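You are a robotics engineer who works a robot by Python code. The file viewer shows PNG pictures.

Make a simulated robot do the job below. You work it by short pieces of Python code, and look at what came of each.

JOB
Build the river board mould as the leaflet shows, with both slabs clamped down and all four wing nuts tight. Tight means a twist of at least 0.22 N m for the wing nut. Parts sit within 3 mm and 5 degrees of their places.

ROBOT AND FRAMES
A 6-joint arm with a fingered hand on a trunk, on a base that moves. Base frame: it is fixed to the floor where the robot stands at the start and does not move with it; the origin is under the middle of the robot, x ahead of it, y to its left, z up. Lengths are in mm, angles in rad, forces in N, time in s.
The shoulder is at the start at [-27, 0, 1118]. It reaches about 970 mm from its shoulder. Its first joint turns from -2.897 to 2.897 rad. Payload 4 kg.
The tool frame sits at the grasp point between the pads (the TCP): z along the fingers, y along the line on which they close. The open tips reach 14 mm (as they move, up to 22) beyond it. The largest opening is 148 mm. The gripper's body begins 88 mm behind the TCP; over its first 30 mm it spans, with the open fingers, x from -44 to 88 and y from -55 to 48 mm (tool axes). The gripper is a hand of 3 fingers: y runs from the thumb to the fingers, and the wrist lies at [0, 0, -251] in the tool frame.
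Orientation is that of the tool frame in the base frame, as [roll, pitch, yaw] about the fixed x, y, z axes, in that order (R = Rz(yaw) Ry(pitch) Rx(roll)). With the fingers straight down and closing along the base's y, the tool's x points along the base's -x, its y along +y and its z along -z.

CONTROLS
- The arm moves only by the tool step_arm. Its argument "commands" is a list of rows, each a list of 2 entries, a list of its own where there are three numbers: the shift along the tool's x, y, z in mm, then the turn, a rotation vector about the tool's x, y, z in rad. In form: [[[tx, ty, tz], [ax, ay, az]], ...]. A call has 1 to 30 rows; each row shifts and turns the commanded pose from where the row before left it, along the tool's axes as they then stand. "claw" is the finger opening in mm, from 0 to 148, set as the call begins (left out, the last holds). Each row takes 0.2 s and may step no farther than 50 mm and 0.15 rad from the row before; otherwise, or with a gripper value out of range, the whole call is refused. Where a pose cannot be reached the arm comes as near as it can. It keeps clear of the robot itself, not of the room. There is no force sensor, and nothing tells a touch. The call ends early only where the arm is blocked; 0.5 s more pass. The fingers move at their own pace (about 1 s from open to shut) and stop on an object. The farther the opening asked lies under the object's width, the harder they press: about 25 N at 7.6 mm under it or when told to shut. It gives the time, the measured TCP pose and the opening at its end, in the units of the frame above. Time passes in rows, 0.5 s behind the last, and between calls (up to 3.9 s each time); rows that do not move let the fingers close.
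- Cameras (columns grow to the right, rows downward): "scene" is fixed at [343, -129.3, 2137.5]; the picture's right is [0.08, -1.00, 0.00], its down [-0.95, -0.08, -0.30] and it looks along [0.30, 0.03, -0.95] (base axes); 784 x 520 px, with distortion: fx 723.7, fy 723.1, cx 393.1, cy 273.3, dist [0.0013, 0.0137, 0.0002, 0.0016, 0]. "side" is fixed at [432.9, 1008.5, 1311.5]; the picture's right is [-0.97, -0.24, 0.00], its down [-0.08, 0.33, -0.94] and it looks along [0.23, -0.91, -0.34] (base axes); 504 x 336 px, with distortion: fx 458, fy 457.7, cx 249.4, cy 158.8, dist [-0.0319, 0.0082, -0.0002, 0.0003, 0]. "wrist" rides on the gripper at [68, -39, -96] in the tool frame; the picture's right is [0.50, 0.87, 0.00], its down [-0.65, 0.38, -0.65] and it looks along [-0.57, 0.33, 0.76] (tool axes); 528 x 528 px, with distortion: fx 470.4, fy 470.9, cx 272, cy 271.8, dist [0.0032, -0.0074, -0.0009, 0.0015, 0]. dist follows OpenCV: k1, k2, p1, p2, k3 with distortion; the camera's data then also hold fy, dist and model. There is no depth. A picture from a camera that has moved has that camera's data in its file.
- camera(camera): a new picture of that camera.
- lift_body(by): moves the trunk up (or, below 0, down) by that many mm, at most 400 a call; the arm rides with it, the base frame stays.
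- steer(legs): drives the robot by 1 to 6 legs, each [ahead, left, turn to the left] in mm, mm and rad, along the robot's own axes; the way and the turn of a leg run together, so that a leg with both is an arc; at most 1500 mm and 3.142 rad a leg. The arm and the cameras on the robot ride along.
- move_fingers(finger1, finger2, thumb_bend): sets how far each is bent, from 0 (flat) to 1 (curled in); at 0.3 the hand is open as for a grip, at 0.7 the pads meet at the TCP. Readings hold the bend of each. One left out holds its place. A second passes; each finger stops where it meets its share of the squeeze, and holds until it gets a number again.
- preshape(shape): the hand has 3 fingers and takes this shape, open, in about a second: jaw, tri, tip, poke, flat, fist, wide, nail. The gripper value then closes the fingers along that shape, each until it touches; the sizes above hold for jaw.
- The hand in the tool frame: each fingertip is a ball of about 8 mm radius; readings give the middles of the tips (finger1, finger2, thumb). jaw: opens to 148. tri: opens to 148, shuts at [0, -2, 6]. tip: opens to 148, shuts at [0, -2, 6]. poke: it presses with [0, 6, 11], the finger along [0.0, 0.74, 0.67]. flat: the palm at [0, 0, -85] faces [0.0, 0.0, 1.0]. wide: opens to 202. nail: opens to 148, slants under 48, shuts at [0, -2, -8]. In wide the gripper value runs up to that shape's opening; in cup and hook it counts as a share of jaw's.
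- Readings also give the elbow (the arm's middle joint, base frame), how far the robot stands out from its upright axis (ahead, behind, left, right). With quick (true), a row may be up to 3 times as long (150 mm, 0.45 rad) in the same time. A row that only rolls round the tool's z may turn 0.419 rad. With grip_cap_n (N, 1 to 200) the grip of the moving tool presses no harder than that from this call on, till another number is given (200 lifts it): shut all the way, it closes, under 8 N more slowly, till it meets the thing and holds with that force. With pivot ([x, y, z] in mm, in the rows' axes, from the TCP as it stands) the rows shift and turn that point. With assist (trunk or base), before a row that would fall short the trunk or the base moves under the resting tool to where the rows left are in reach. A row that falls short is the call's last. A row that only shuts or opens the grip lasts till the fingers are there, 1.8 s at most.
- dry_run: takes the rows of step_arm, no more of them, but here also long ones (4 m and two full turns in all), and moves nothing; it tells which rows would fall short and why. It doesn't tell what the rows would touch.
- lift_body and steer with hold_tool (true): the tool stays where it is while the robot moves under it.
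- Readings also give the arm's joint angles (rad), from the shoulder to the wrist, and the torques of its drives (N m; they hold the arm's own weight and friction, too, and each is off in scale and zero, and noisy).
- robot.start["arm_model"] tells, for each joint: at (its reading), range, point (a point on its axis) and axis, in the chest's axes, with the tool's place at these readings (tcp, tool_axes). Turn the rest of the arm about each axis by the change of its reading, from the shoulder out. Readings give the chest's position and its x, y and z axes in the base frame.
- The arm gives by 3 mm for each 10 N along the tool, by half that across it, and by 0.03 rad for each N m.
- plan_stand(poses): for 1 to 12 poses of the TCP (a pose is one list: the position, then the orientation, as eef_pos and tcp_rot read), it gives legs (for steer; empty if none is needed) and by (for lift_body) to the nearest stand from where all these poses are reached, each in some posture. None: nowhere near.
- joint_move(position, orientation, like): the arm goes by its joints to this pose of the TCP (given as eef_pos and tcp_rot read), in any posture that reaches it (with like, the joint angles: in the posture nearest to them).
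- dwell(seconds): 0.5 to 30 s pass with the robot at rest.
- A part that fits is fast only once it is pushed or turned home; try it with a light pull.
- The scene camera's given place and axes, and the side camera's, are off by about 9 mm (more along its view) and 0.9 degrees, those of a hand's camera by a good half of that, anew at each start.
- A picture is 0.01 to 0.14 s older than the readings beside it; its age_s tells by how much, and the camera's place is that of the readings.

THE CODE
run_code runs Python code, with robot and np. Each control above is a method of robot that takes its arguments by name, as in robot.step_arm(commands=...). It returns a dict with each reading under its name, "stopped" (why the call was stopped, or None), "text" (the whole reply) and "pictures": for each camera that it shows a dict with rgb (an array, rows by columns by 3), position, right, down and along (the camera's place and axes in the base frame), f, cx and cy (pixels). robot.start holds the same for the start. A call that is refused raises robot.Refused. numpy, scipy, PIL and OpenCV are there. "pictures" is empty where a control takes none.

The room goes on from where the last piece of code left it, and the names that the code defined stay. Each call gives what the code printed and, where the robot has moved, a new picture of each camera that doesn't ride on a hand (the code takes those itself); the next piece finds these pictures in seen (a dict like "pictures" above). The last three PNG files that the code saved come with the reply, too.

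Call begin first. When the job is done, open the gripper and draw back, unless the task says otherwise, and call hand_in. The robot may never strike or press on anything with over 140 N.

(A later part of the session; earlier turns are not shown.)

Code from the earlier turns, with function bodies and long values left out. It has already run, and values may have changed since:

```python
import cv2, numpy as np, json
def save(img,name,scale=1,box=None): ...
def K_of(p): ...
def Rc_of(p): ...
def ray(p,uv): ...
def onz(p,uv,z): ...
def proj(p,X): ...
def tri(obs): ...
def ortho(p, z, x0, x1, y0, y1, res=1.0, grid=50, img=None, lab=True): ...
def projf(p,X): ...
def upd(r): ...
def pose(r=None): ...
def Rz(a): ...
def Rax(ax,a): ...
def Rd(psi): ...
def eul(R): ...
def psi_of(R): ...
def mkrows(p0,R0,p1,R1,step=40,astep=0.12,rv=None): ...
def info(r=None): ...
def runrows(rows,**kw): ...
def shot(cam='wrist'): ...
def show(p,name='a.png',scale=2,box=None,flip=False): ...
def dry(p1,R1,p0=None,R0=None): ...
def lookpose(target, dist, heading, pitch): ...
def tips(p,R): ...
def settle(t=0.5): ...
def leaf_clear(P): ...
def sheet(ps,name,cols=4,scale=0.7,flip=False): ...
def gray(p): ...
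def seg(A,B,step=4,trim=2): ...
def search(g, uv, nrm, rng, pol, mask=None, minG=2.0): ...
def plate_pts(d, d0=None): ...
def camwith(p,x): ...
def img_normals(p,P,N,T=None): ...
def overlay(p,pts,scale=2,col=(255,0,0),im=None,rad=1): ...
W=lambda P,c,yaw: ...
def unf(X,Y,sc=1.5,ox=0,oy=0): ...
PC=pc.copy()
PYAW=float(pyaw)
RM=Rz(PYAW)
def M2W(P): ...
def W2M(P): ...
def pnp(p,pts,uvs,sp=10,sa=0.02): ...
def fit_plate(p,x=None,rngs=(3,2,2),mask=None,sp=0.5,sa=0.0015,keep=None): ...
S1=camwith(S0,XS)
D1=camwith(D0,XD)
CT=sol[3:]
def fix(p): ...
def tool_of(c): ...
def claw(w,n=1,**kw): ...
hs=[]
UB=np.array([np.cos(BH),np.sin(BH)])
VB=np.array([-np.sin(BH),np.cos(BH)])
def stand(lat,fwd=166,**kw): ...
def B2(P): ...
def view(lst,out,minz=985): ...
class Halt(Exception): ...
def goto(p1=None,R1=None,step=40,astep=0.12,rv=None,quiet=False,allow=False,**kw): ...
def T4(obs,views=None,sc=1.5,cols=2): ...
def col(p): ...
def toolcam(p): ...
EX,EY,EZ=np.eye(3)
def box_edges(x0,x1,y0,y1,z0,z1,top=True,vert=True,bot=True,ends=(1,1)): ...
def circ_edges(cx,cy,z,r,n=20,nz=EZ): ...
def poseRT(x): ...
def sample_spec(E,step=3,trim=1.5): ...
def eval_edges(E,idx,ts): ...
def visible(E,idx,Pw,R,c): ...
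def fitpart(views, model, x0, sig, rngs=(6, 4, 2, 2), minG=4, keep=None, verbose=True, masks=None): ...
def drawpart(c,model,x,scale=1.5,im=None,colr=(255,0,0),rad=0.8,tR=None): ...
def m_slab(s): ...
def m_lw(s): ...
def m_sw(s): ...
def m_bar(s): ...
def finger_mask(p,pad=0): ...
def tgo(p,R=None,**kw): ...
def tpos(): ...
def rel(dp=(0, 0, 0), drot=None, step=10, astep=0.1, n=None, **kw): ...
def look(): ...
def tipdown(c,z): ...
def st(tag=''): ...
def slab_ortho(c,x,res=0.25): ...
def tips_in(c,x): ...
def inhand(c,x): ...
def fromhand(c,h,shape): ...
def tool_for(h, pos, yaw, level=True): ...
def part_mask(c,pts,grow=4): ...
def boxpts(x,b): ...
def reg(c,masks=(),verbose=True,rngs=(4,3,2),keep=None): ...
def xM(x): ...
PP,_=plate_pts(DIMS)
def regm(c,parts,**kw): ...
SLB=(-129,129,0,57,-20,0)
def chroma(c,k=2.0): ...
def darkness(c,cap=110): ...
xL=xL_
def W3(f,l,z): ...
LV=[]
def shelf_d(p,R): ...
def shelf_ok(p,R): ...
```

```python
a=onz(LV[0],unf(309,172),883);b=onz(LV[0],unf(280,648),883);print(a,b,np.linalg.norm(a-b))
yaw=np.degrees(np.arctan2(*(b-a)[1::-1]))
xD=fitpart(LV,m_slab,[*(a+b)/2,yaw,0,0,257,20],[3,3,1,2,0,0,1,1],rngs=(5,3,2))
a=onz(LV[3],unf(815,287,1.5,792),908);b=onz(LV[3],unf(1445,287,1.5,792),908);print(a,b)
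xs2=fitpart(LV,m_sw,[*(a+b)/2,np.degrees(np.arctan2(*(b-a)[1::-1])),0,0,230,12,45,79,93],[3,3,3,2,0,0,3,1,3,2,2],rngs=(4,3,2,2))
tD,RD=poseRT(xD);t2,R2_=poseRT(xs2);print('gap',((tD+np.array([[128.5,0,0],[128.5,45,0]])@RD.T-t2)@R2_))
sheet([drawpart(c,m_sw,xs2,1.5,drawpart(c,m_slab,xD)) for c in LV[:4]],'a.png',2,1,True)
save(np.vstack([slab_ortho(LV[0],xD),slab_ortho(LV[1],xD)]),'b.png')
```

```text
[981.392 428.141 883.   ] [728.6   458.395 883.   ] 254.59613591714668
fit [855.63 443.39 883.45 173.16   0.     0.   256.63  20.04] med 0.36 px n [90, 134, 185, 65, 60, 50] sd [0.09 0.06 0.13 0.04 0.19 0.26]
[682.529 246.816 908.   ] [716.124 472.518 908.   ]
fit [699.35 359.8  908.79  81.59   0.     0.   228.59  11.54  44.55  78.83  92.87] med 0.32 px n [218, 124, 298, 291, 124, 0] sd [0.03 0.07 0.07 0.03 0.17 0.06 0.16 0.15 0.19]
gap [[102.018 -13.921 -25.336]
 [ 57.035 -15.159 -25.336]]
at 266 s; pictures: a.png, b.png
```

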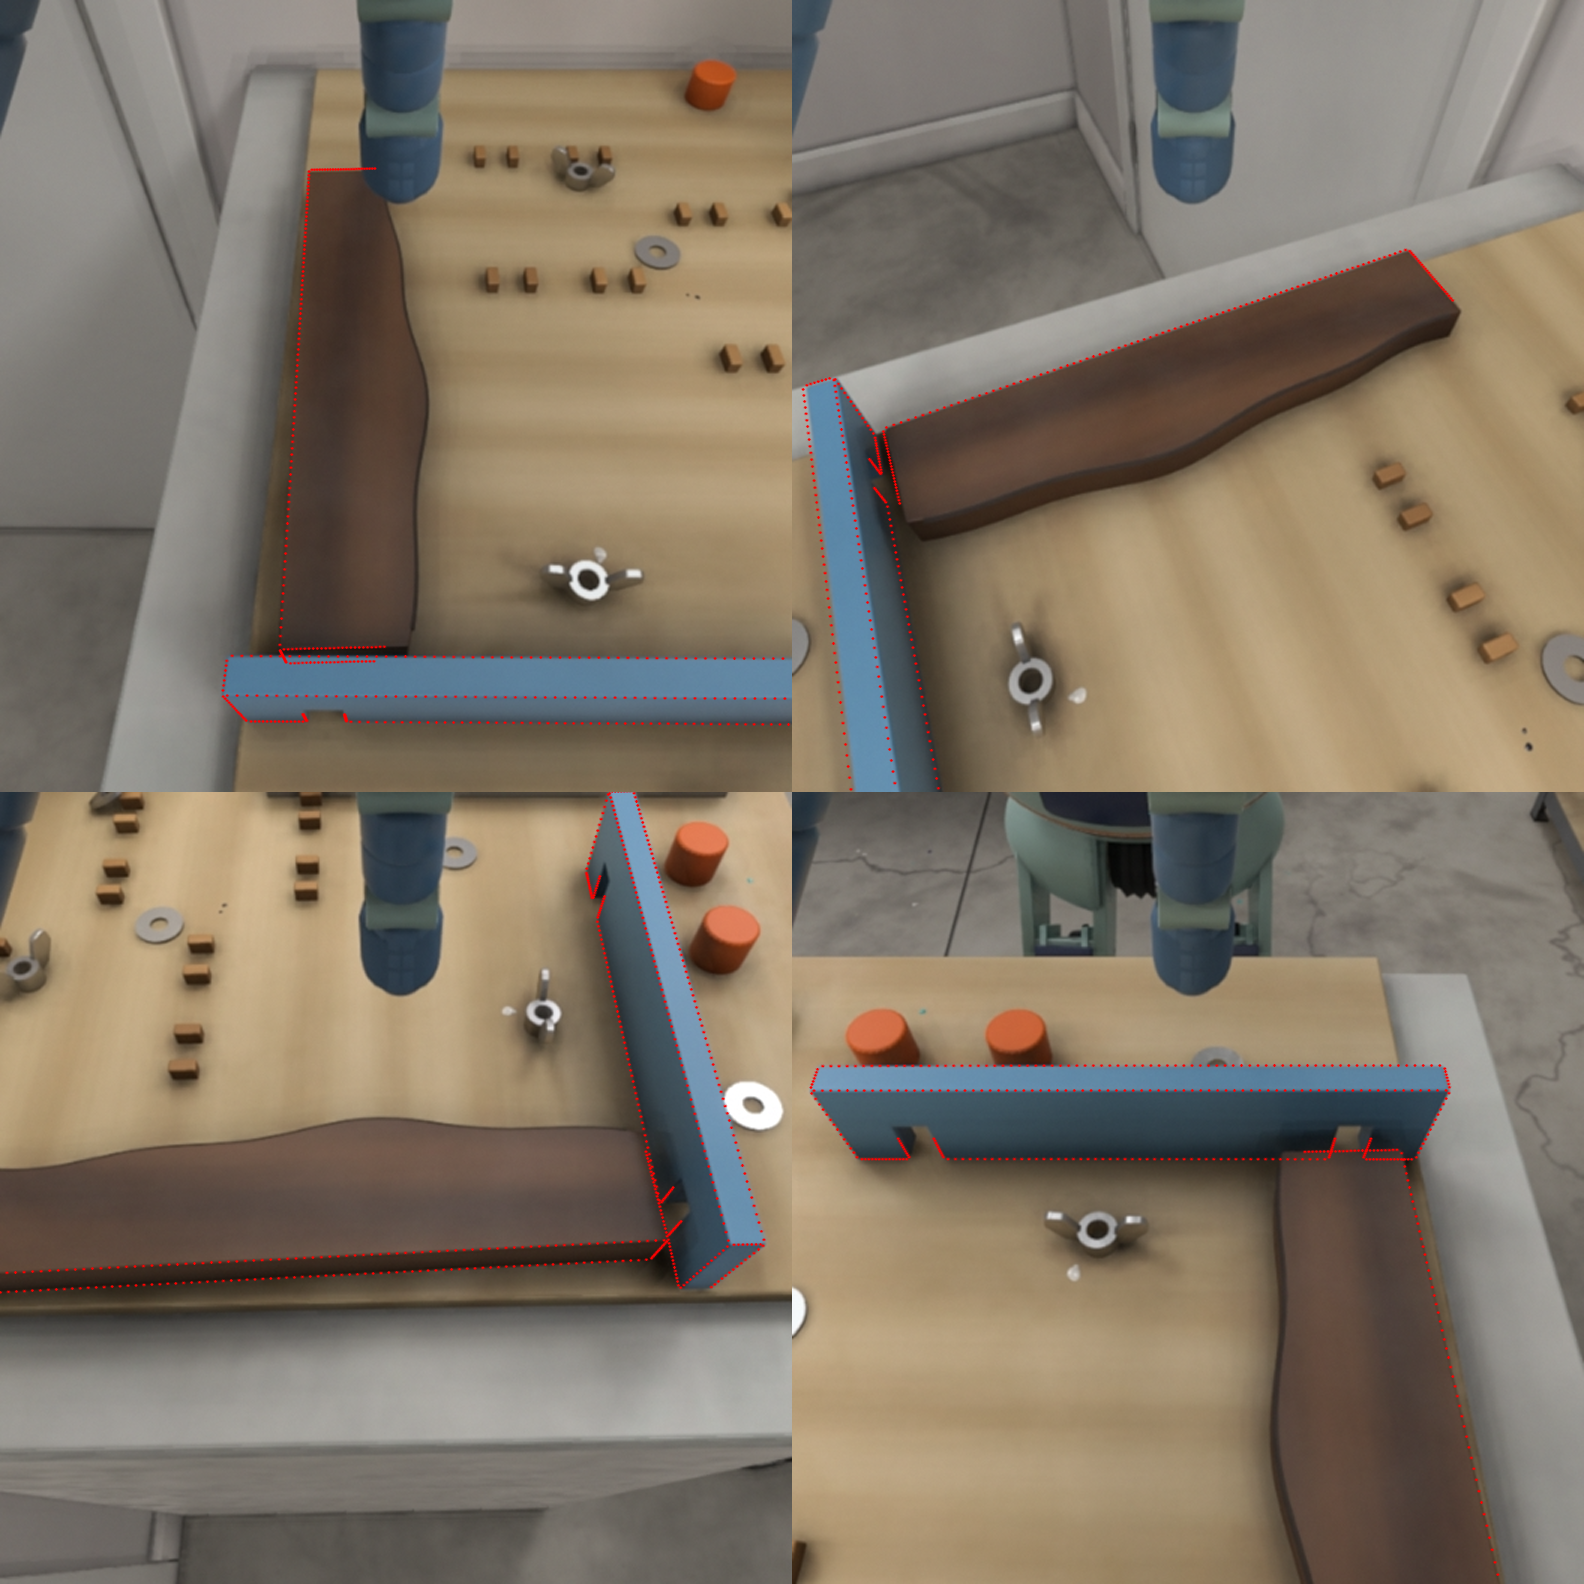

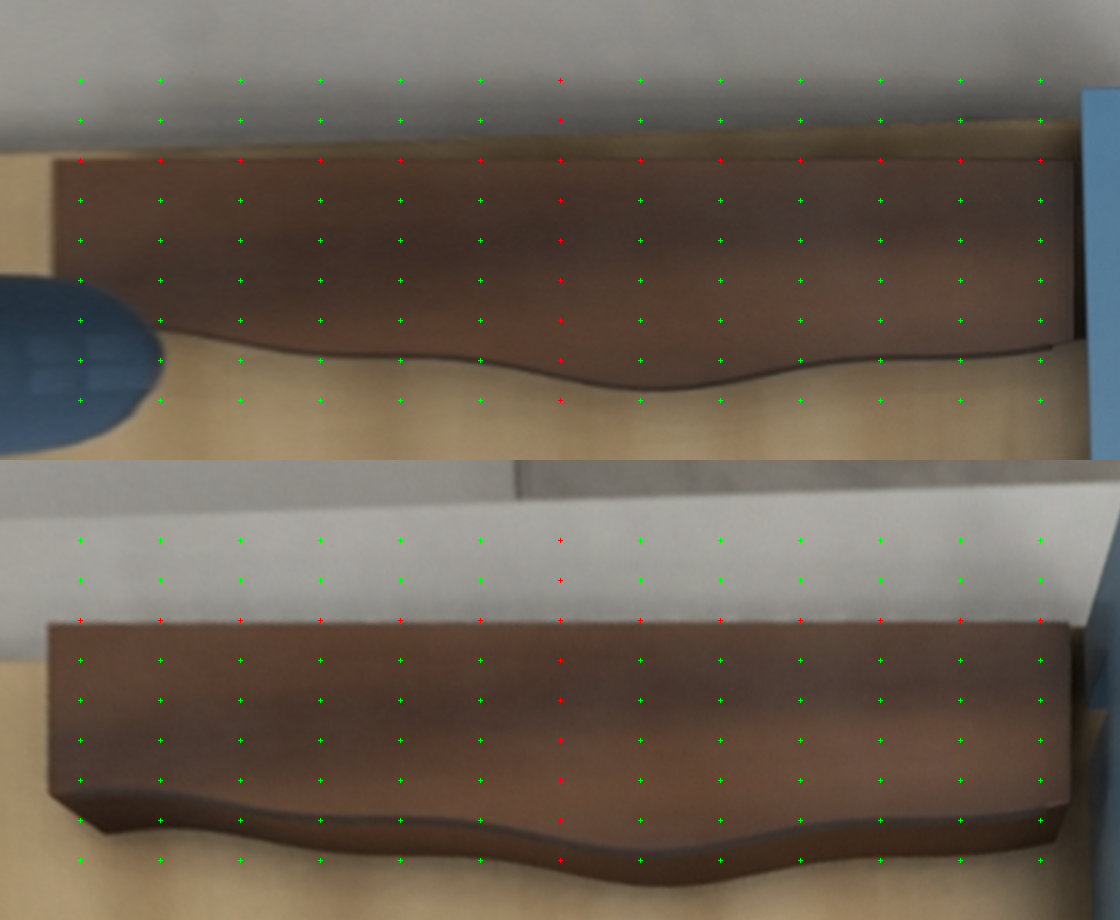

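```python
tc=toolcam(hs[0])
def onfinger(uv,k,off=9):
    u=np.array([[0.866,0.5,0],[-0.866,0.5,0],[0,-1,0]][k]);n=np.cross(EZ,u);n=n*np.sign(n@CT)
    o,d=ray(tc,uv);X=o+d*(off-o@n)/(d@n);return round(X@u,1),round(X[2],1)
for nm,X,Y,k in [('80 dist',36,378,0),('80 dist',492,356,2),('40 dist',649,348,0),('40 dist',940,323,2),('40 mid',538,278,0),('12 dist',1245,315,0),('12 dist',1404,296,2),('12 mid',1129,262,0),('12 mid',1554,267,2),('30 dist',136,870,0),('30 mid',20,803,0),('n30 dist',1176,857,0),('n30 dist',1494,863,2)]:
    print(nm,onfinger(unf(X%528,Y%528,1),k))
tgo(W3(760,520,1000),Rd(-7)); claw(88); a=fix(shot('side'))
upd(robot.preshape(shape='nail')); claw(36,2); b=fix(shot('side')); nl=shot(); upd(robot.preshape(shape='jaw')); claw(30,2); c_=fix(shot('side')); claw(90)
u=projf(a,tpos())[0].astype(int);print(u)
sheet([q['rgb'][u[1]-110:u[1]+30,max(0,u[0]-65):u[0]+65] for q in(a,b,c_)],'a.png',3,4)
```

```text
80 dist (np.float64(58.7), np.float64(-15.8))
80 dist (np.float64(52.7), np.float64(-18.2))
40 dist (np.float64(42.5), np.float64(-12.7))
40 dist (np.float64(37.1), np.float64(-17.6))
40 mid (np.float64(52.8), np.float64(-43.3))
12 dist (np.float64(26.9), np.float64(-13.1))
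12 dist (np.float64(23.1), np.float64(-17.3))
12 mid (np.float64(43.7), np.float64(-41.5))
12 mid (np.float64(45.4), np.float64(-40.8))
30 dist (np.float64(39.2), np.float64(-12.4))
30 mid (np.float64(51.4), np.float64(-43.1))
n30 dist (np.float64(41.2), np.float64(-19.1))
n30 dist (np.float64(42.5), np.float64(-17.4))
[108 204]
at 278 s; pictures: scene, side, a.png
```

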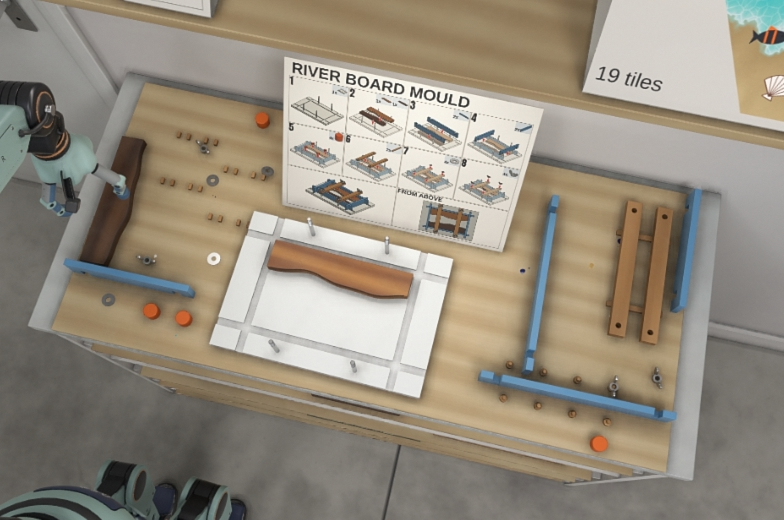

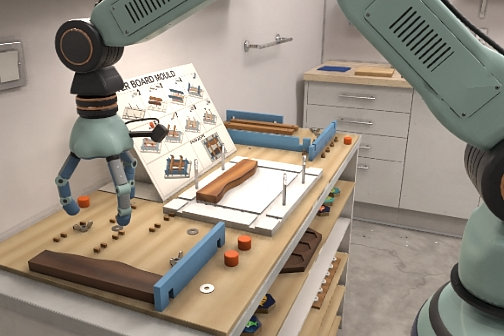

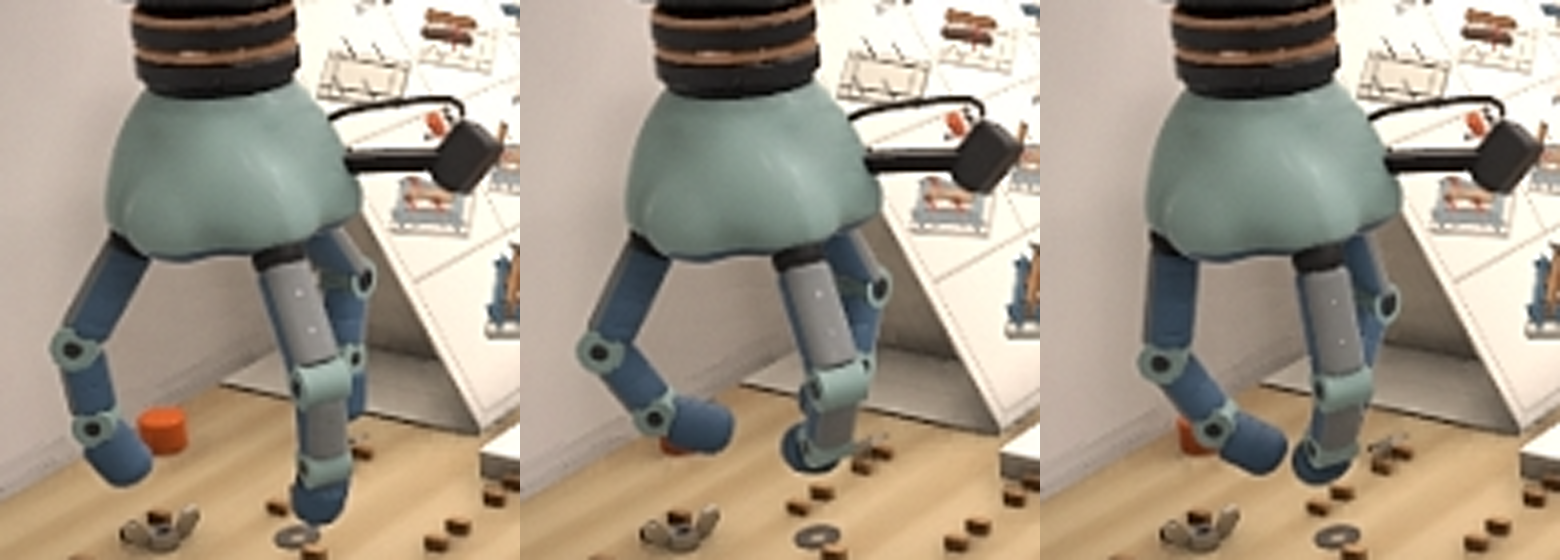

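```python
t,R=poseRT(xD); G=t+R@[3,14.5,0]; ps_=xD[3]-180
claw(98); tgo([G[0],G[1],940],Rd(ps_)); tgo([G[0],G[1],903],Rd(ps_),step=10); c=look()
x=fitpart([c],m_slab,xD,[3,3,0,1,0,0,0,0],rngs=(6,4,3,2)); T=tips_in(c,x);print(T)
save(drawpart(c,m_slab,x)[::-1,::-1],'a.png')
```

```text
fit [854.36 444.6  883.45 173.28   0.     0.   256.63  20.04] med 0.10 px n [80] sd [0.17 0.08 0.07]
[[ 50.02  -14.185  14.652]
 [-47.979 -13.874  14.991]
 [  1.488  70.47   14.947]]
at 281 s; pictures: scene, side, a.png
```

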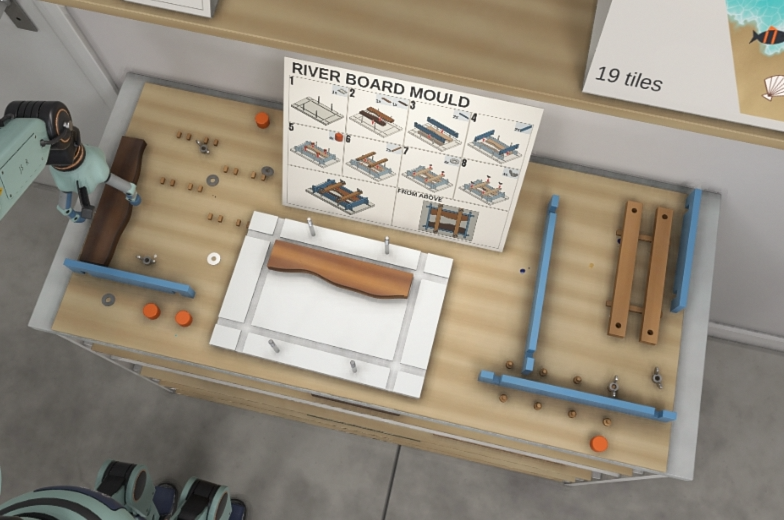

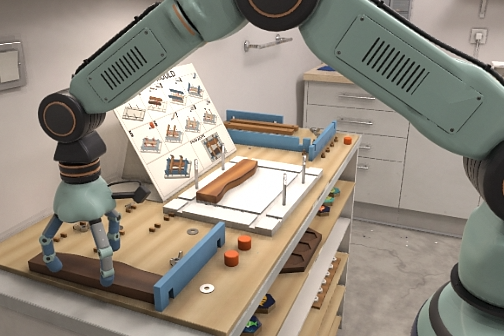

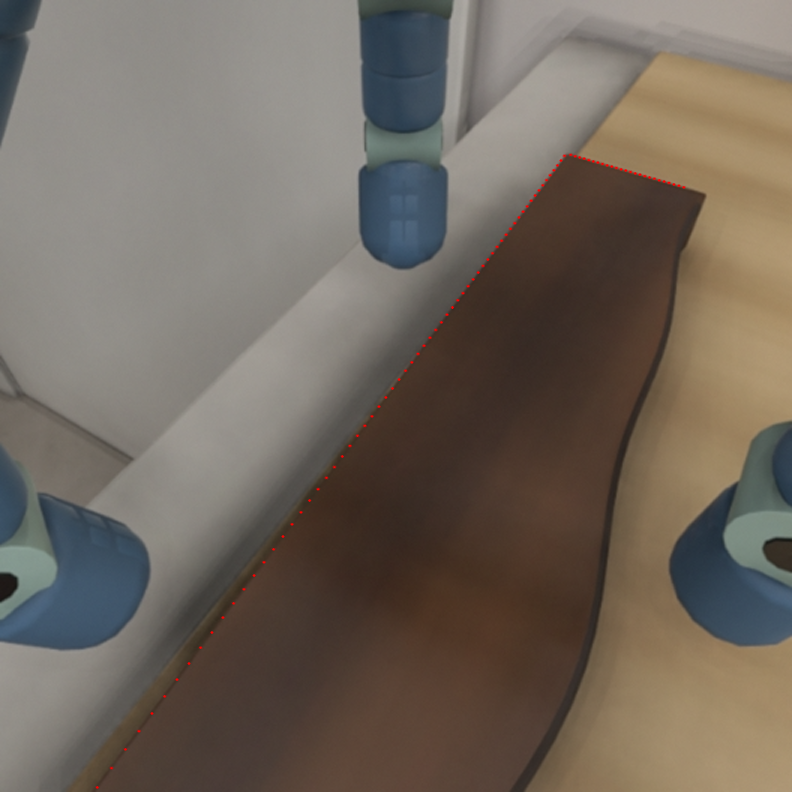

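```python
zc=0.5*(tpos()[2]+903)
rel(np.r_[R[:2,0]*1.5,878.8-zc],step=5); st()
for w in(80,73,67): claw(w,2,grip_cap_n=20); st(w)
cg=look(); xg=fitpart([cg],m_slab,x,[3,3,0,1,0,0,0,0],rngs=(8,6,4,3,2)); hnd=inhand(cg,xg); print(hnd[0])
rel(np.r_[3*UB,12],step=3); c=look(); st()
sheet([drawpart(cg,m_slab,xg),drawpart(c,m_slab,fromhand(c,hnd,xg[6:]))],'a.png',2,1,True)
```

```text
p [849.716 430.948 879.042] w 96.7 tips [[49.1, 28.0, 6.0], [-48.9, 28.0, 6.1], [0.3, -56.5, 6.3]] tq [-0.04, -24.02, 0.25, -5.2, 0.04, -0.05, 0.03]
80 p [849.816 430.948 879.242] w 80.3 tips [[40.9, 23.9, 5.9], [-41.9, 23.2, 6.8], [0.7, -47.7, 5.7]] tq [-0.38, -23.93, 0.58, -5.26, 0.04, 0.03, 0.12]
73 p [849.916 431.248 879.142] w 73.3 tips [[36.0, 20.8, 5.6], [-36.4, 21.1, 5.4], [-0.6, -46.7, 6.2]] tq [0.37, -24.23, -0.02, -5.13, -0.02, 0.05, 0.06]
67 p [849.916 431.048 879.342] w 67.7 tips [[28.0, 21.3, 4.9], [-29.4, 19.8, 4.0], [-0.6, -46.7, 6.2]] tq [0.53, -24.14, 0.07, -5.03, 0.05, 0.0, 0.08]
fit [854.12 445.04 883.45 172.24   0.     0.   256.63  20.04] med 0.04 px n [73] sd [0.17 0.05 0.04]
[-1.788 14.647 -4.038]
 p [853.016 430.148 891.542] w 69.2 tips [[32.3, 20.5, 5.7], [-31.2, 19.8, 5.4], [-0.1, -47.2, 6.4]] tq [-0.11, -25.14, 0.37, -5.87, -0.1, 0.01, 0.04]
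at 289 s; pictures: scene, side, a.png
```

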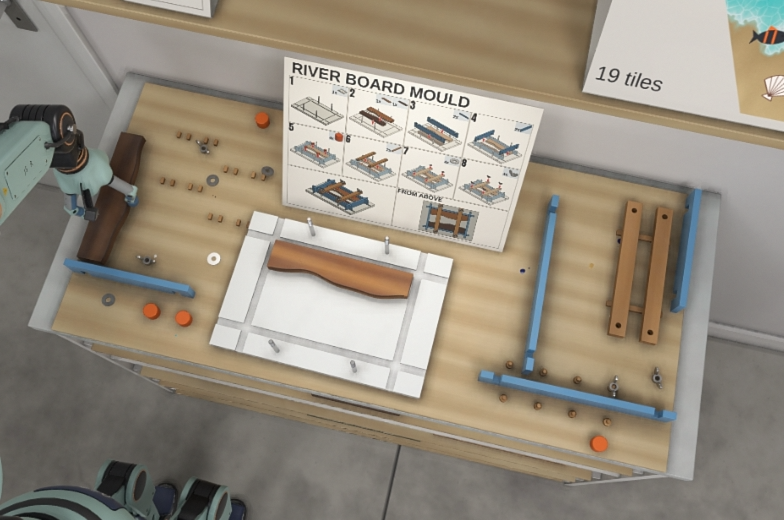

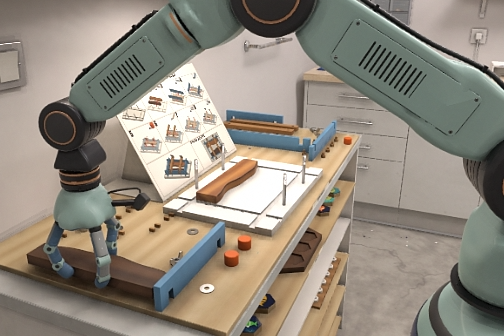

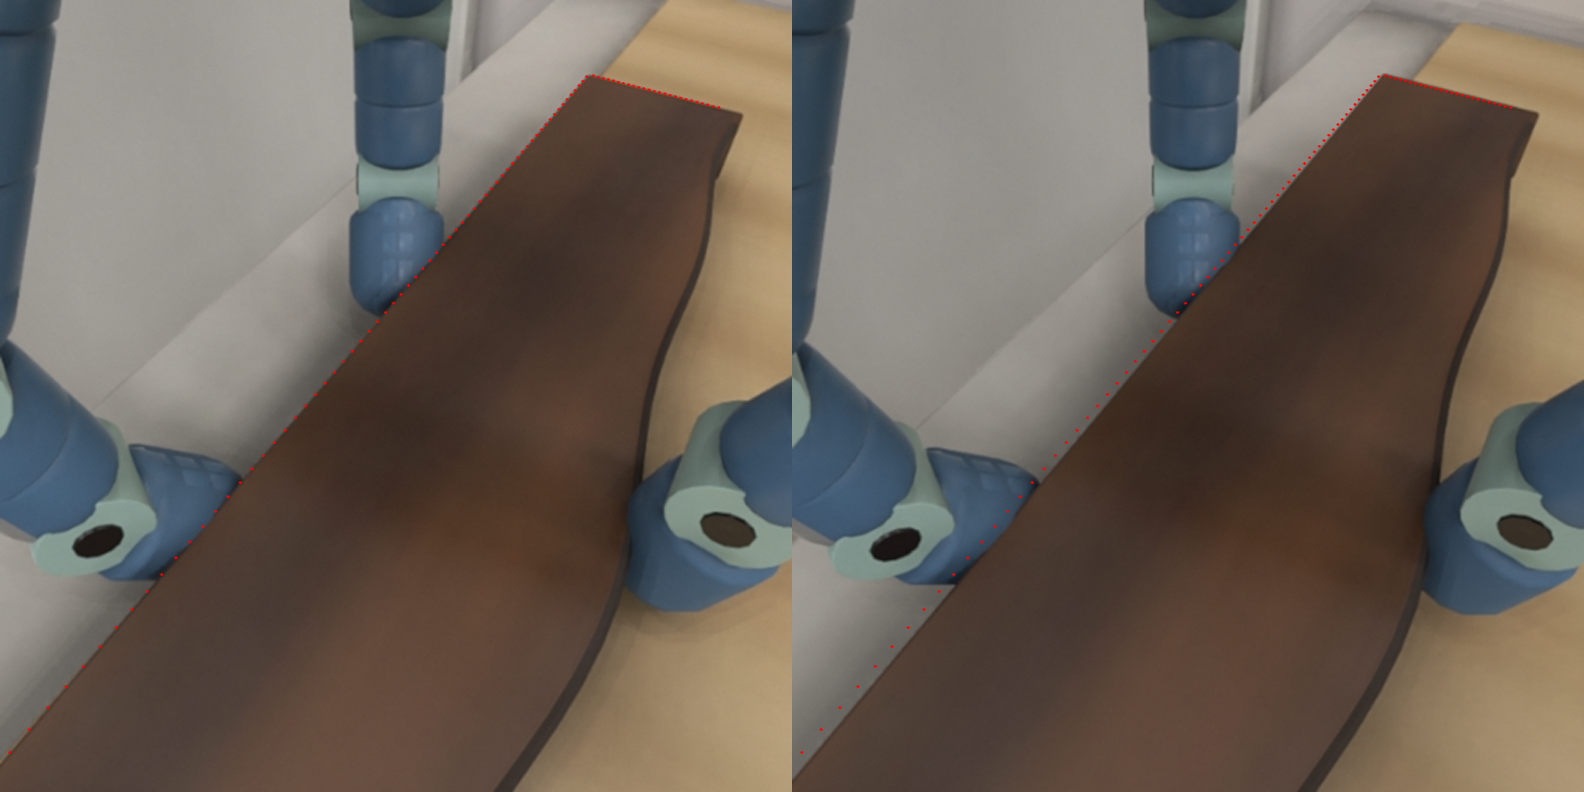

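```python
rel((0,0,108),step=14)
P_,R_t=tool_for(hnd,M2W([-78.5,0,20]),PYAW-90)
tgo(W3(650,570,1000),R_t,step=20,astep=0.08); info()
stand(-55,185); st()
tgo(P_+[0,0,100],R_t,step=20); tgo(P_+[0,0,9],R_t,step=15); c=look(); st(); info()
x=fromhand(c,hnd,xg[6:]); c=regm(c,[(x,SLB),(xL,SLB)])
x=fitpart([darkness(c)],m_slab,fromhand(c,hnd,xg[6:]),[1,1,1,1,0.3,0,0,0],rngs=(6,4,3,2)); print(inhand(c,x)[0],xM(x))
save(overlay(c,M2W(PP),2,(0,160,0),drawpart(c,m_slab,x,2))[::-1,::-1],'a.png'); show(shot('side'),'b.png',6,(150,120,350,250))
```

```text
t 295.0 p [723.  475.3 999.7] psi 80.9 z [ 0.002  0.002 -1.   ] w 69.2 q [-0.298, 0.316, 0.0, 1.798, -0.051, 0.894, -2.798] base [258.9, 403.0, -0.142] trunk [-268.0, 49.0]
stand: fwd 189 lat -57 head -0.137
 p [641.216  -6.652 998.842] w 69.2 tips [[32.3, 20.5, 5.7], [-32.0, 19.4, 5.2], [-0.1, -47.2, 6.4]] tq [0.08, -17.97, 0.32, -5.96, -0.11, 0.03, 0.13]
 p [622.916   2.848 904.742] w 69.3 tips [[32.3, 20.5, 5.7], [-32.0, 19.4, 5.2], [-0.1, -47.2, 6.4]] tq [-0.28, -19.5, 0.3, -4.58, -0.02, -0.05, 0.08]
t 302.7 p [622.4   4.  905.5] psi 80.5 z [-0.004 -0.    -1.   ] w 69.3 q [-0.318, 0.45, 0.0, 1.913, -0.07, 0.648, -2.744] base [179.5, -82.8, -0.137] trunk [-268.0, 49.0]
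reg [ 1.086 -0.316 -0.618] [-0.005  0.    -0.01 ] med 0.20 32
fit [ 611.84    6.79  907.76 -100.16   -0.21   -0.41  256.63   20.04] med 0.10 px n [74] sd [0.31 0.97 0.67 0.15 0.28]
[-1.919 13.297 -3.765] [-78.32    0.727  28.341 -90.042  -0.208  -0.409]
at 303 s; pictures: scene, side, a.png, b.png
```

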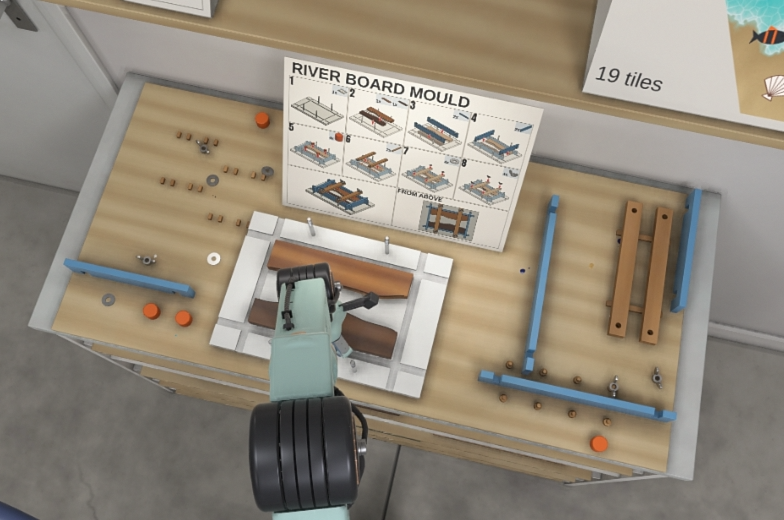

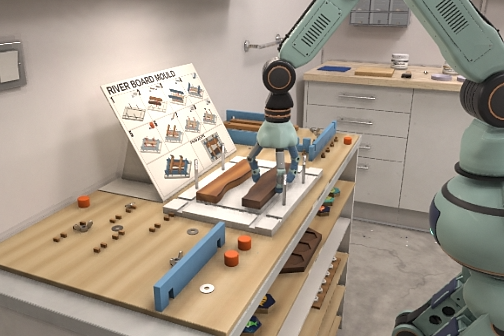

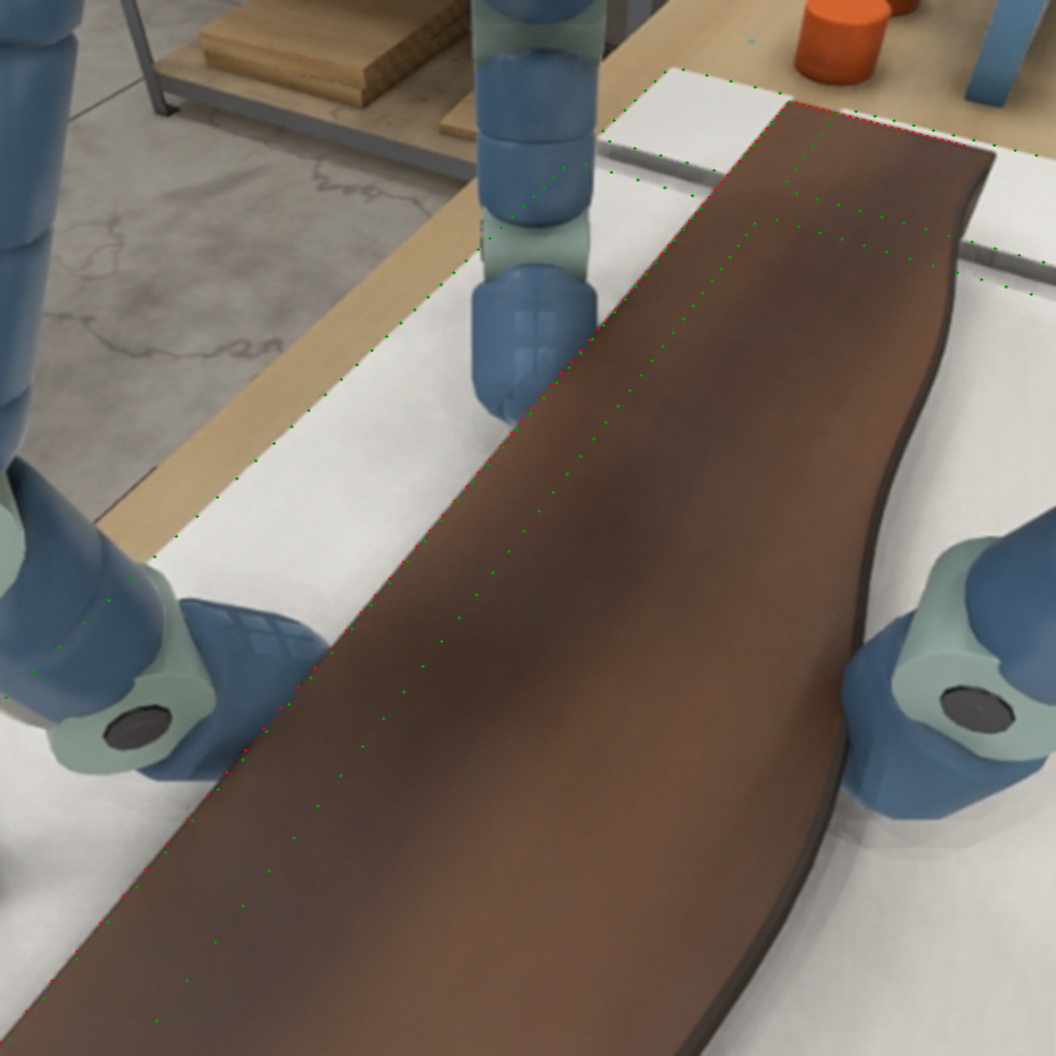

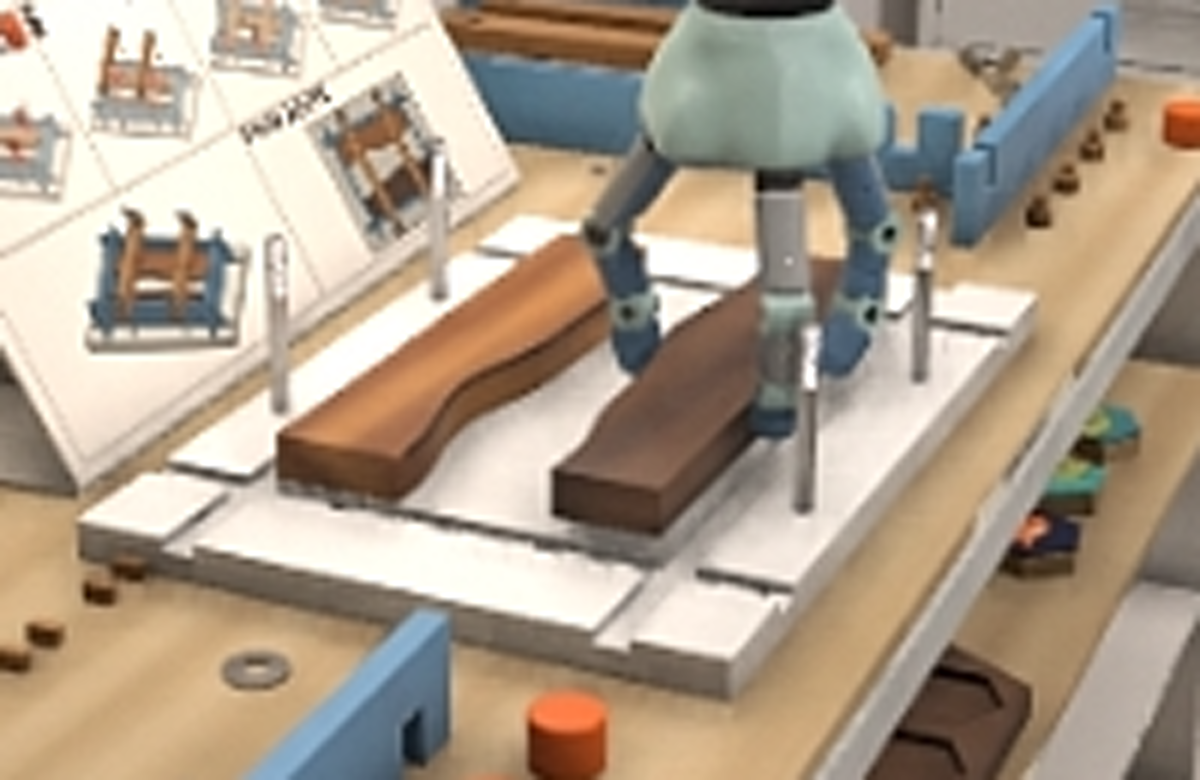

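```python
rel(RM@[0,-0.6,-8.3],step=3); c=look(); st()
x0=np.r_[M2W([-78.5,0,20]),PYAW-90,0,0,257,20]; c=regm(c,[(x0,SLB),(xL,SLB)])
x=fitpart([darkness(c)],m_slab,x0,[2,2,0,1,0,0,0,0],rngs=(6,4,3,2)); print(xM(x))
claw(88,2); st(); rel((0,0,75),step=10)
vs=[]
view([(M2W([0,0,0]),310,PYAW,62)],vs); tgo(M2W([0,0,140]),Rd(-130),claw=148); view([(M2W([0,0,0]),300,PYAW-180,62)],vs)
vs=[regm(c,[(x0,SLB),(xL,SLB)]) for c in vs]
xD=fitpart([darkness(c,90) for c in vs],m_slab,x,[3,3,0.2,2,0,0,1,1],rngs=(3,3,2)); print(xM(xD))
xL=fitpart([chroma(c) for c in vs],m_slab,xL,[3,3,0.2,2,0,0,1,1],rngs=(3,3,2)); print(xM(xL))
sheet([drawpart(c,m_slab,xD,1.5,drawpart(c,m_slab,xL)) for c in vs],'a.png',2,1,True)
```

```text
p [624.516   2.348 896.942] w 69.3 tips [[32.3, 20.5, 5.7], [-32.0, 19.4, 5.2], [-0.1, -47.2, 6.4]] tq [0.28, -16.97, -0.07, -3.82, -0.09, 0.13, 0.01]
reg [ 0.442 -0.479 -0.29 ] [-0.004  0.013 -0.084] med 0.23 75
fit [ 611.17    7.02  899.42 -100.22    0.      0.    257.     20.  ] med 0.10 px n [74] sd [0.06 0.17 0.05]
[-79.024   0.835  20.    -90.104   0.      0.   ]
 p [623.116   3.248 895.742] w 88.2 tips [[45.7, 25.1, 6.1], [-44.5, 26.4, 5.2], [-0.1, -52.2, 5.6]] tq [-0.05, -18.81, 0.63, -4.55, 0.01, -0.05, 0.04]
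reg [ 0.394  0.453 -1.079] [ 0.076  0.018 -0.018] med 0.11 222
reg [ 0.802 -0.087 -0.501] [ 0.009 -0.001  0.028] med 0.13 249
fit [ 611.84    7.81  898.67 -100.15    0.      0.    257.04   18.09] med 0.06 px n [102, 68] sd [0.11 0.52 0.16 0.07 1.   0.5 ]
[-78.504   1.735  19.248 -90.028   0.      0.   ]
fit [766.53 -20.4  899.12  79.59   0.     0.   256.88  17.62] med 0.14 px n [118, 244] sd [0.06 0.07 0.11 0.03 0.18 0.38]
[78.739  1.139 19.697 89.702  0.     0.   ]
at 318 s; pictures: scene, side, a.png
```

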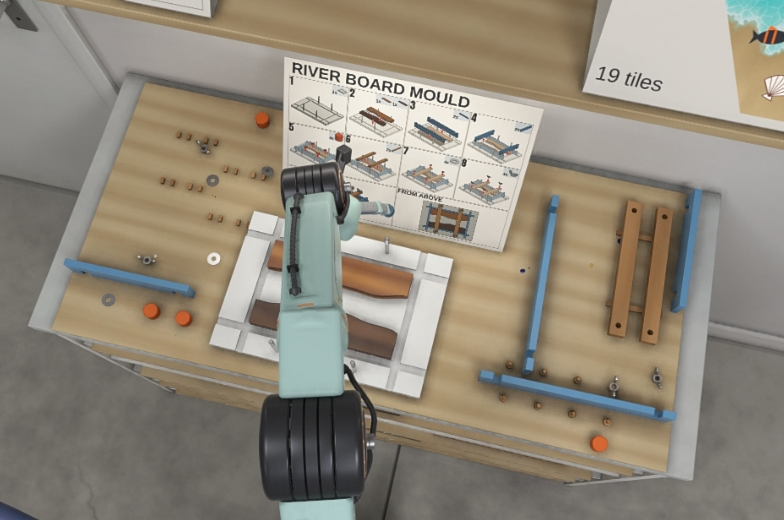

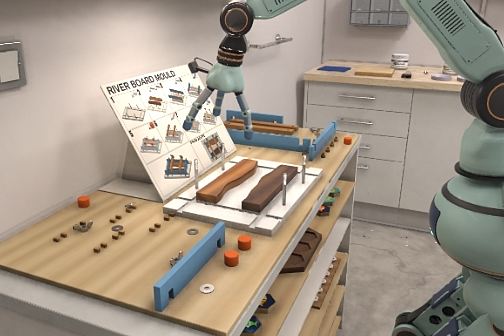

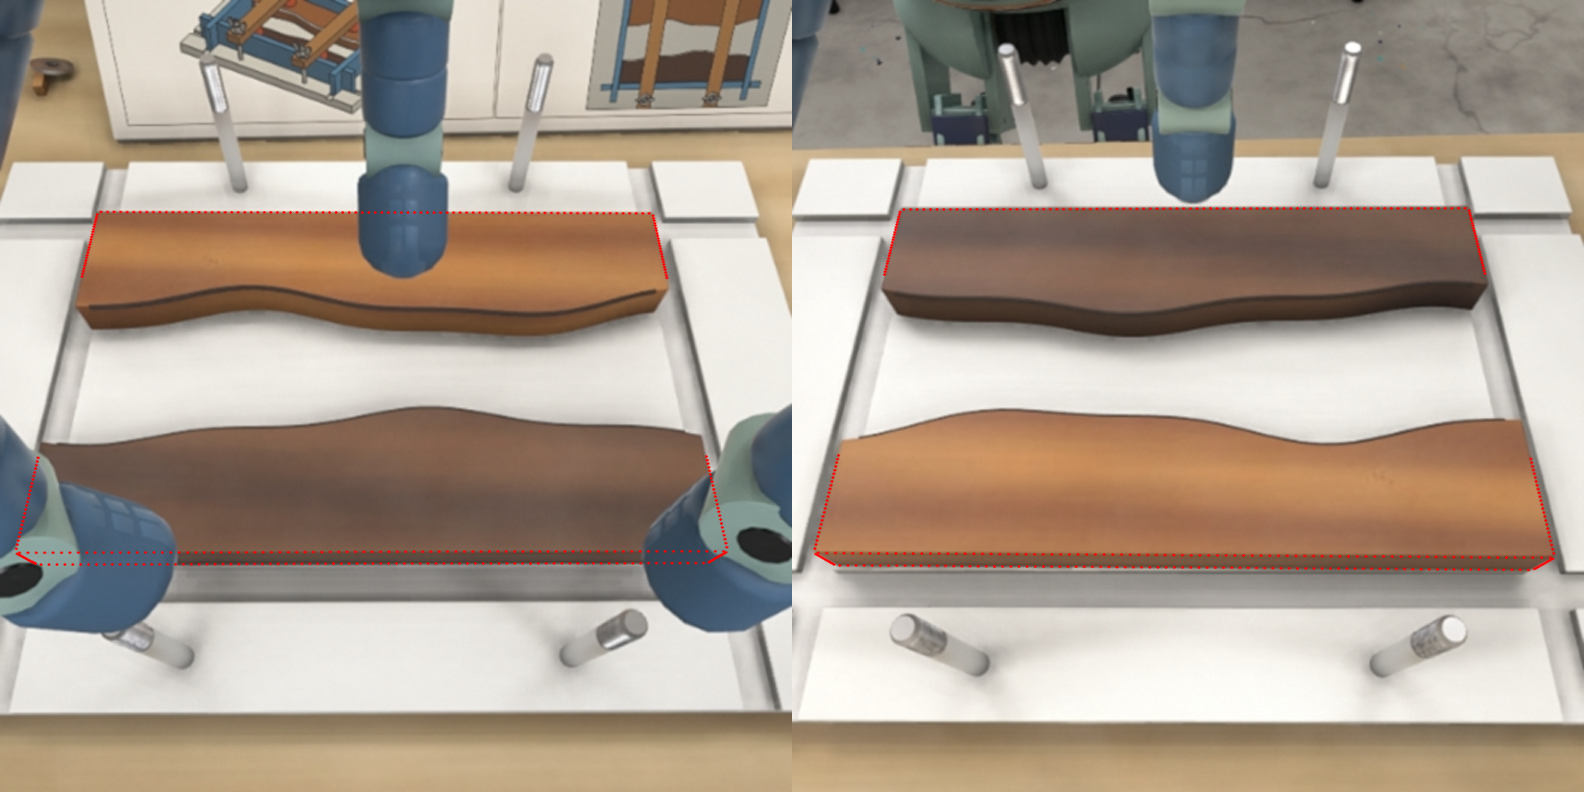

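```python
claw(110); tgo(M2W([0,20,140]),Rd(-80)); 
Rn=Rz(PYAW+90)@Rax([0,1,0],15)@Rd(-30)
f2=np.array([-0.866*63,0.5*63,6])
tgo(M2W([0,60,140]),Rd(0))
def nudge(a,x,F,goal):
    p=M2W([a,143,11.5])-Rn@f2
    tgo(p+[0,0,100],Rn); tgo(p+[0,0,25],Rn,step=20); tgo(p,Rn,step=8)
    out=[]
    for i in range(14):
        c=look(); c=regm(c,[(xD,SLB),(xL,SLB)],verbose=False)
        y=x.copy();y[2]=PC[2]+19.8;y[6]=257
        y=fitpart([F(c)],m_slab,y,[2,2,0,0.3,0,0,0,0],rngs=(4,3,2),verbose=False)
        pt,Rt=tool_of(c);tp=W2M(pt+Rt@np.array(c['r']['fingertips'][1]));b=xM(y)[1]
        print(i,'tip',tp,'slab',xM(y)[:4]);out.append(drawpart(c,m_slab,y))
        if i==0: b0=b
        if b<b0-goal+0.25: break
        rel(RM@[0,-(1.5 if tp[1]>140.5 else 0.5),0])
    rel(RM@[0,4,0]); rel((0,0,100),step=20); return y,out
y1,o1=nudge(40,xL,chroma,1.1)
sheet([o1[0],o1[-1]],'a.png',2,1,True)
```

```text
0 tip [ 42.327 143.18   10.685] slab [78.698  1.035 19.8   89.722]
1 tip [ 42.603 142.149  10.81 ] slab [78.752  1.102 19.8   89.738]
2 tip [ 42.849 141.222  10.775] slab [78.766  1.046 19.8   89.753]
3 tip [ 42.377 139.03   10.819] slab [78.691  1.072 19.8   89.728]
4 tip [ 42.387 139.088  10.769] slab [78.697  1.098 19.8   89.733]
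5 tip [ 42.761 138.211  10.63 ] slab [78.684  1.097 19.8   89.711]
6 tip [ 42.747 138.221  10.612] slab [78.671  1.098 19.8   89.71 ]
7 tip [ 42.749 138.224  10.61 ] slab [78.673  1.077 19.8   89.705]
8 tip [ 40.526 137.639  10.282] slab [78.709  1.009 19.8   89.728]
9 tip [ 40.532 137.646  10.274] slab [78.703  1.008 19.8   89.719]
10 tip [ 40.801 136.982  10.117] slab [78.672  0.921 19.8   89.696]
11 tip [ 41.954 134.103  10.463] slab [79.011  1.14  19.8   89.739]
12 tip [ 40.863 135.904  11.15 ] slab [79.029  1.14  19.8   89.755]
13 tip [ 41.455 134.278  10.807] slab [79.018  1.14  19.8   89.751]
at 346 s; pictures: scene, side, a.png
```

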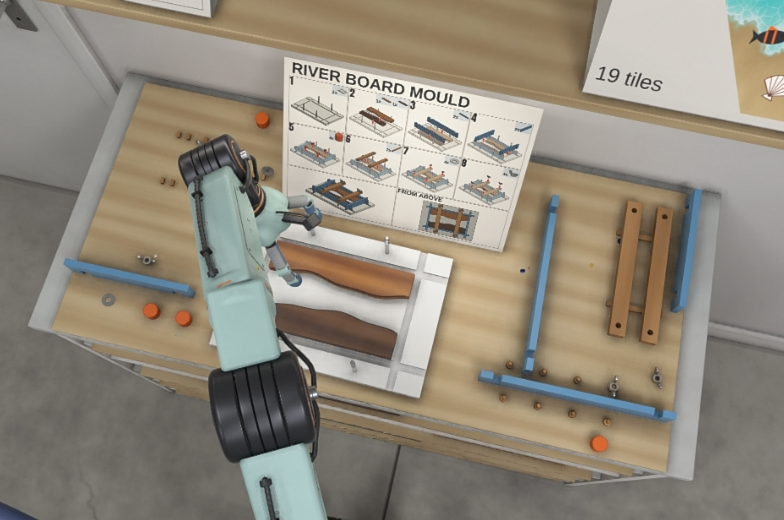

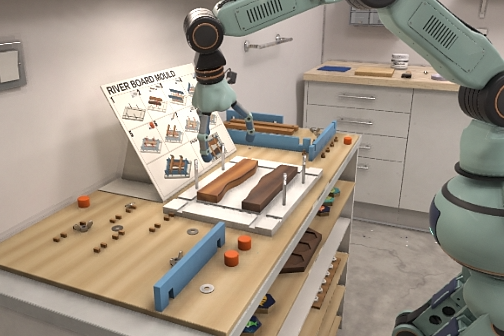

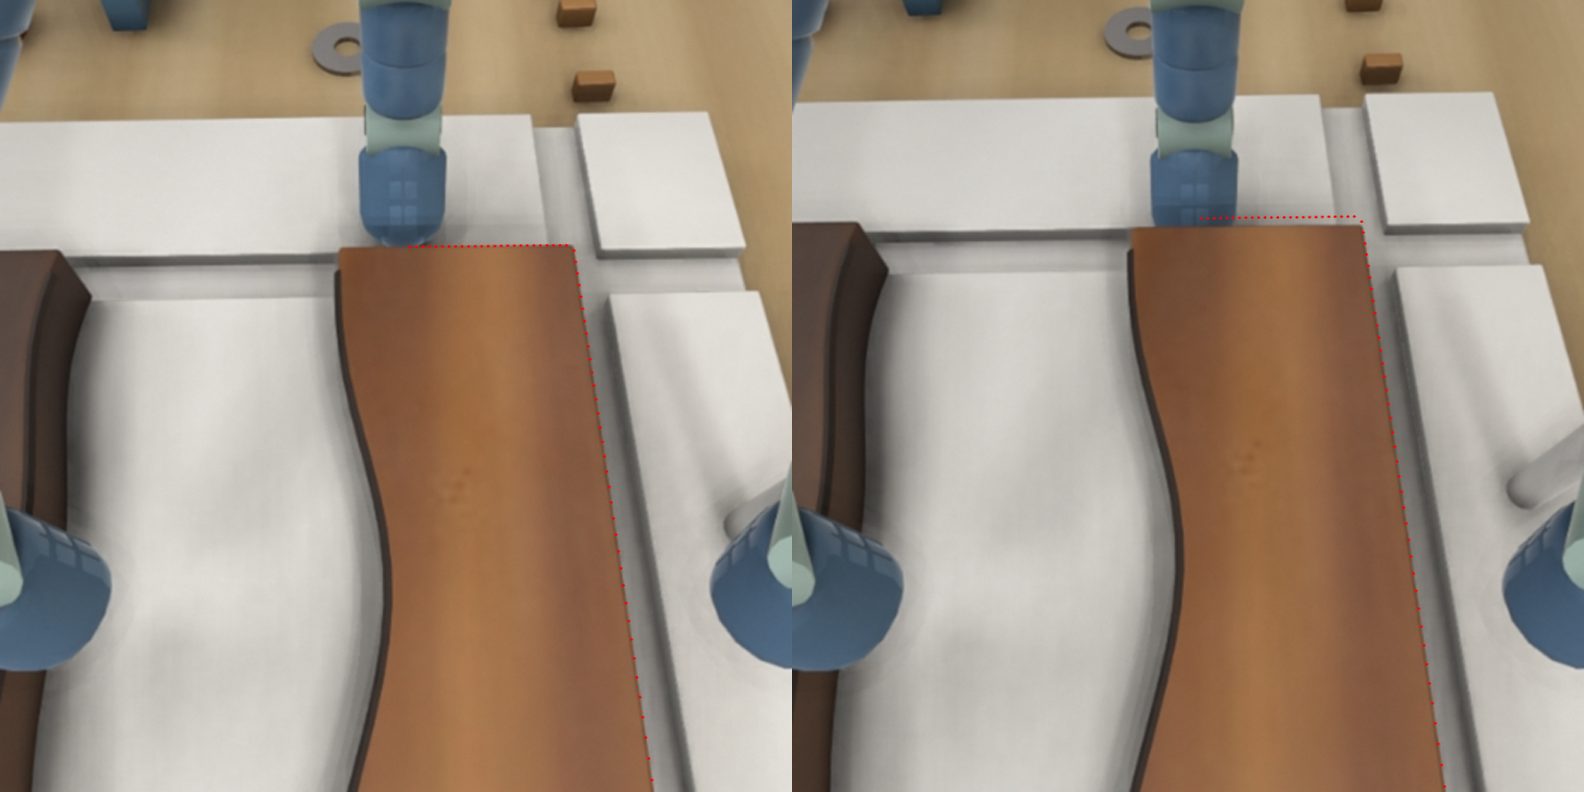

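```python
tgo(M2W([0,40,110]),Rd(40),claw=148); c=look(); c=regm(c,[(xD,SLB),(xL,SLB)])
y=xL.copy(); y[:3]=M2W([79,-2,19.8]); xL=fitpart([chroma(c)],m_slab,y,[2,2,0,0.3,0,0,0,0],rngs=(6,4,3,2)); print(xM(xL))
def truep(parts=None):
    c=look(); c=regm(c,parts or [(xD,SLB),(xL,SLB)],verbose=False); pt,Rt=tool_of(c); return W2M(pt),psi_of(Rt)
p0,a0=truep(); cum=np.zeros(3)
for d in [(0,-.5,0)]*6+[(0,.5,0)]*6+[(.5,0,0)]*5+[(-.5,0,0)]*5:
    rel(RM@np.array(d)); cum+=d; p,a=truep(); print(cum,(p-p0).round(2),'err',(p-p0-cum).round(2),round(a-a0,2))
```

```text
reg [ 0.423  0.234 -1.203] [-0.005 -0.003 -0.011] med 0.13 176
fit [765.98 -23.34 899.22  79.68   0.     0.   256.88  17.62] med 0.05 px n [72] sd [0.11 0.15 0.1 ]
[78.715 -1.854 19.8   89.797  0.     0.   ]
[ 0.  -0.5  0. ] [ 0.02 -0.01  0.03] err [0.02 0.49 0.03] -0.0
[ 0. -1.  0.] [ 0.35 -1.09  0.04] err [ 0.35 -0.09  0.04] 0.0
[ 0.  -1.5  0. ] [ 0.33 -1.09  0.02] err [0.33 0.41 0.02] 0.0
[ 0. -2.  0.] [ 0.64 -2.01  0.04] err [ 0.64 -0.01  0.04] 0.01
[ 0.  -2.5  0. ] [ 0.26 -2.53 -0.05] err [ 0.26 -0.03 -0.05] 0.01
[ 0. -3.  0.] [ 0.26 -2.54 -0.03] err [ 0.26  0.46 -0.03] 0.01
[ 0.  -2.5  0. ] [ 0.26 -2.53 -0.03] err [ 0.26 -0.03 -0.03] 0.01
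[ 0. -2.  0.] [ 0.28 -2.53 -0.02] err [ 0.28 -0.53 -0.02] 0.01
[ 0.  -1.5  0. ] [-0.1  -1.68 -0.18] err [-0.1  -0.18 -0.18] -0.0
[ 0. -1.  0.] [-0.08 -1.71 -0.17] err [-0.08 -0.71 -0.17] 0.0
[ 0.  -0.5  0. ] [ 0.43 -0.9  -0.01] err [ 0.43 -0.4  -0.01] 0.03
[0. 0. 0.] [ 0.41 -0.92 -0.  ] err [ 0.41 -0.92 -0.  ] 0.03
[0.5 0.  0. ] [ 1.23 -0.63  0.1 ] err [ 0.73 -0.63  0.1 ] 0.02
[1. 0. 0.] [ 1.36 -0.6  -0.03] err [ 0.36 -0.6  -0.03] 0.02
[1.5 0.  0. ] [ 1.36 -0.61 -0.03] err [-0.14 -0.61 -0.03] 0.02
[2. 0. 0.] [ 2.35 -0.51 -0.09] err [ 0.35 -0.51 -0.09] 0.04
[2.5 0.  0. ] [ 2.32 -0.51 -0.07] err [-0.18 -0.51 -0.07] 0.04
[2. 0. 0.] [ 2.33 -0.5  -0.06] err [ 0.33 -0.5  -0.06] 0.04
[1.5 0.  0. ] [ 2.33 -0.5  -0.07] err [ 0.83 -0.5  -0.07] 0.04
[1. 0. 0.] [ 1.31 -0.95 -0.11] err [ 0.31 -0.95 -0.11] 0.03
[0.5 0.  0. ] [ 1.34 -0.94 -0.12] err [ 0.84 -0.94 -0.12] 0.03
[0. 0. 0.] [ 0.29 -1.33 -0.13] err [ 0.29 -1.33 -0.13] 0.01
at 368 s; pictures: scene, side
```

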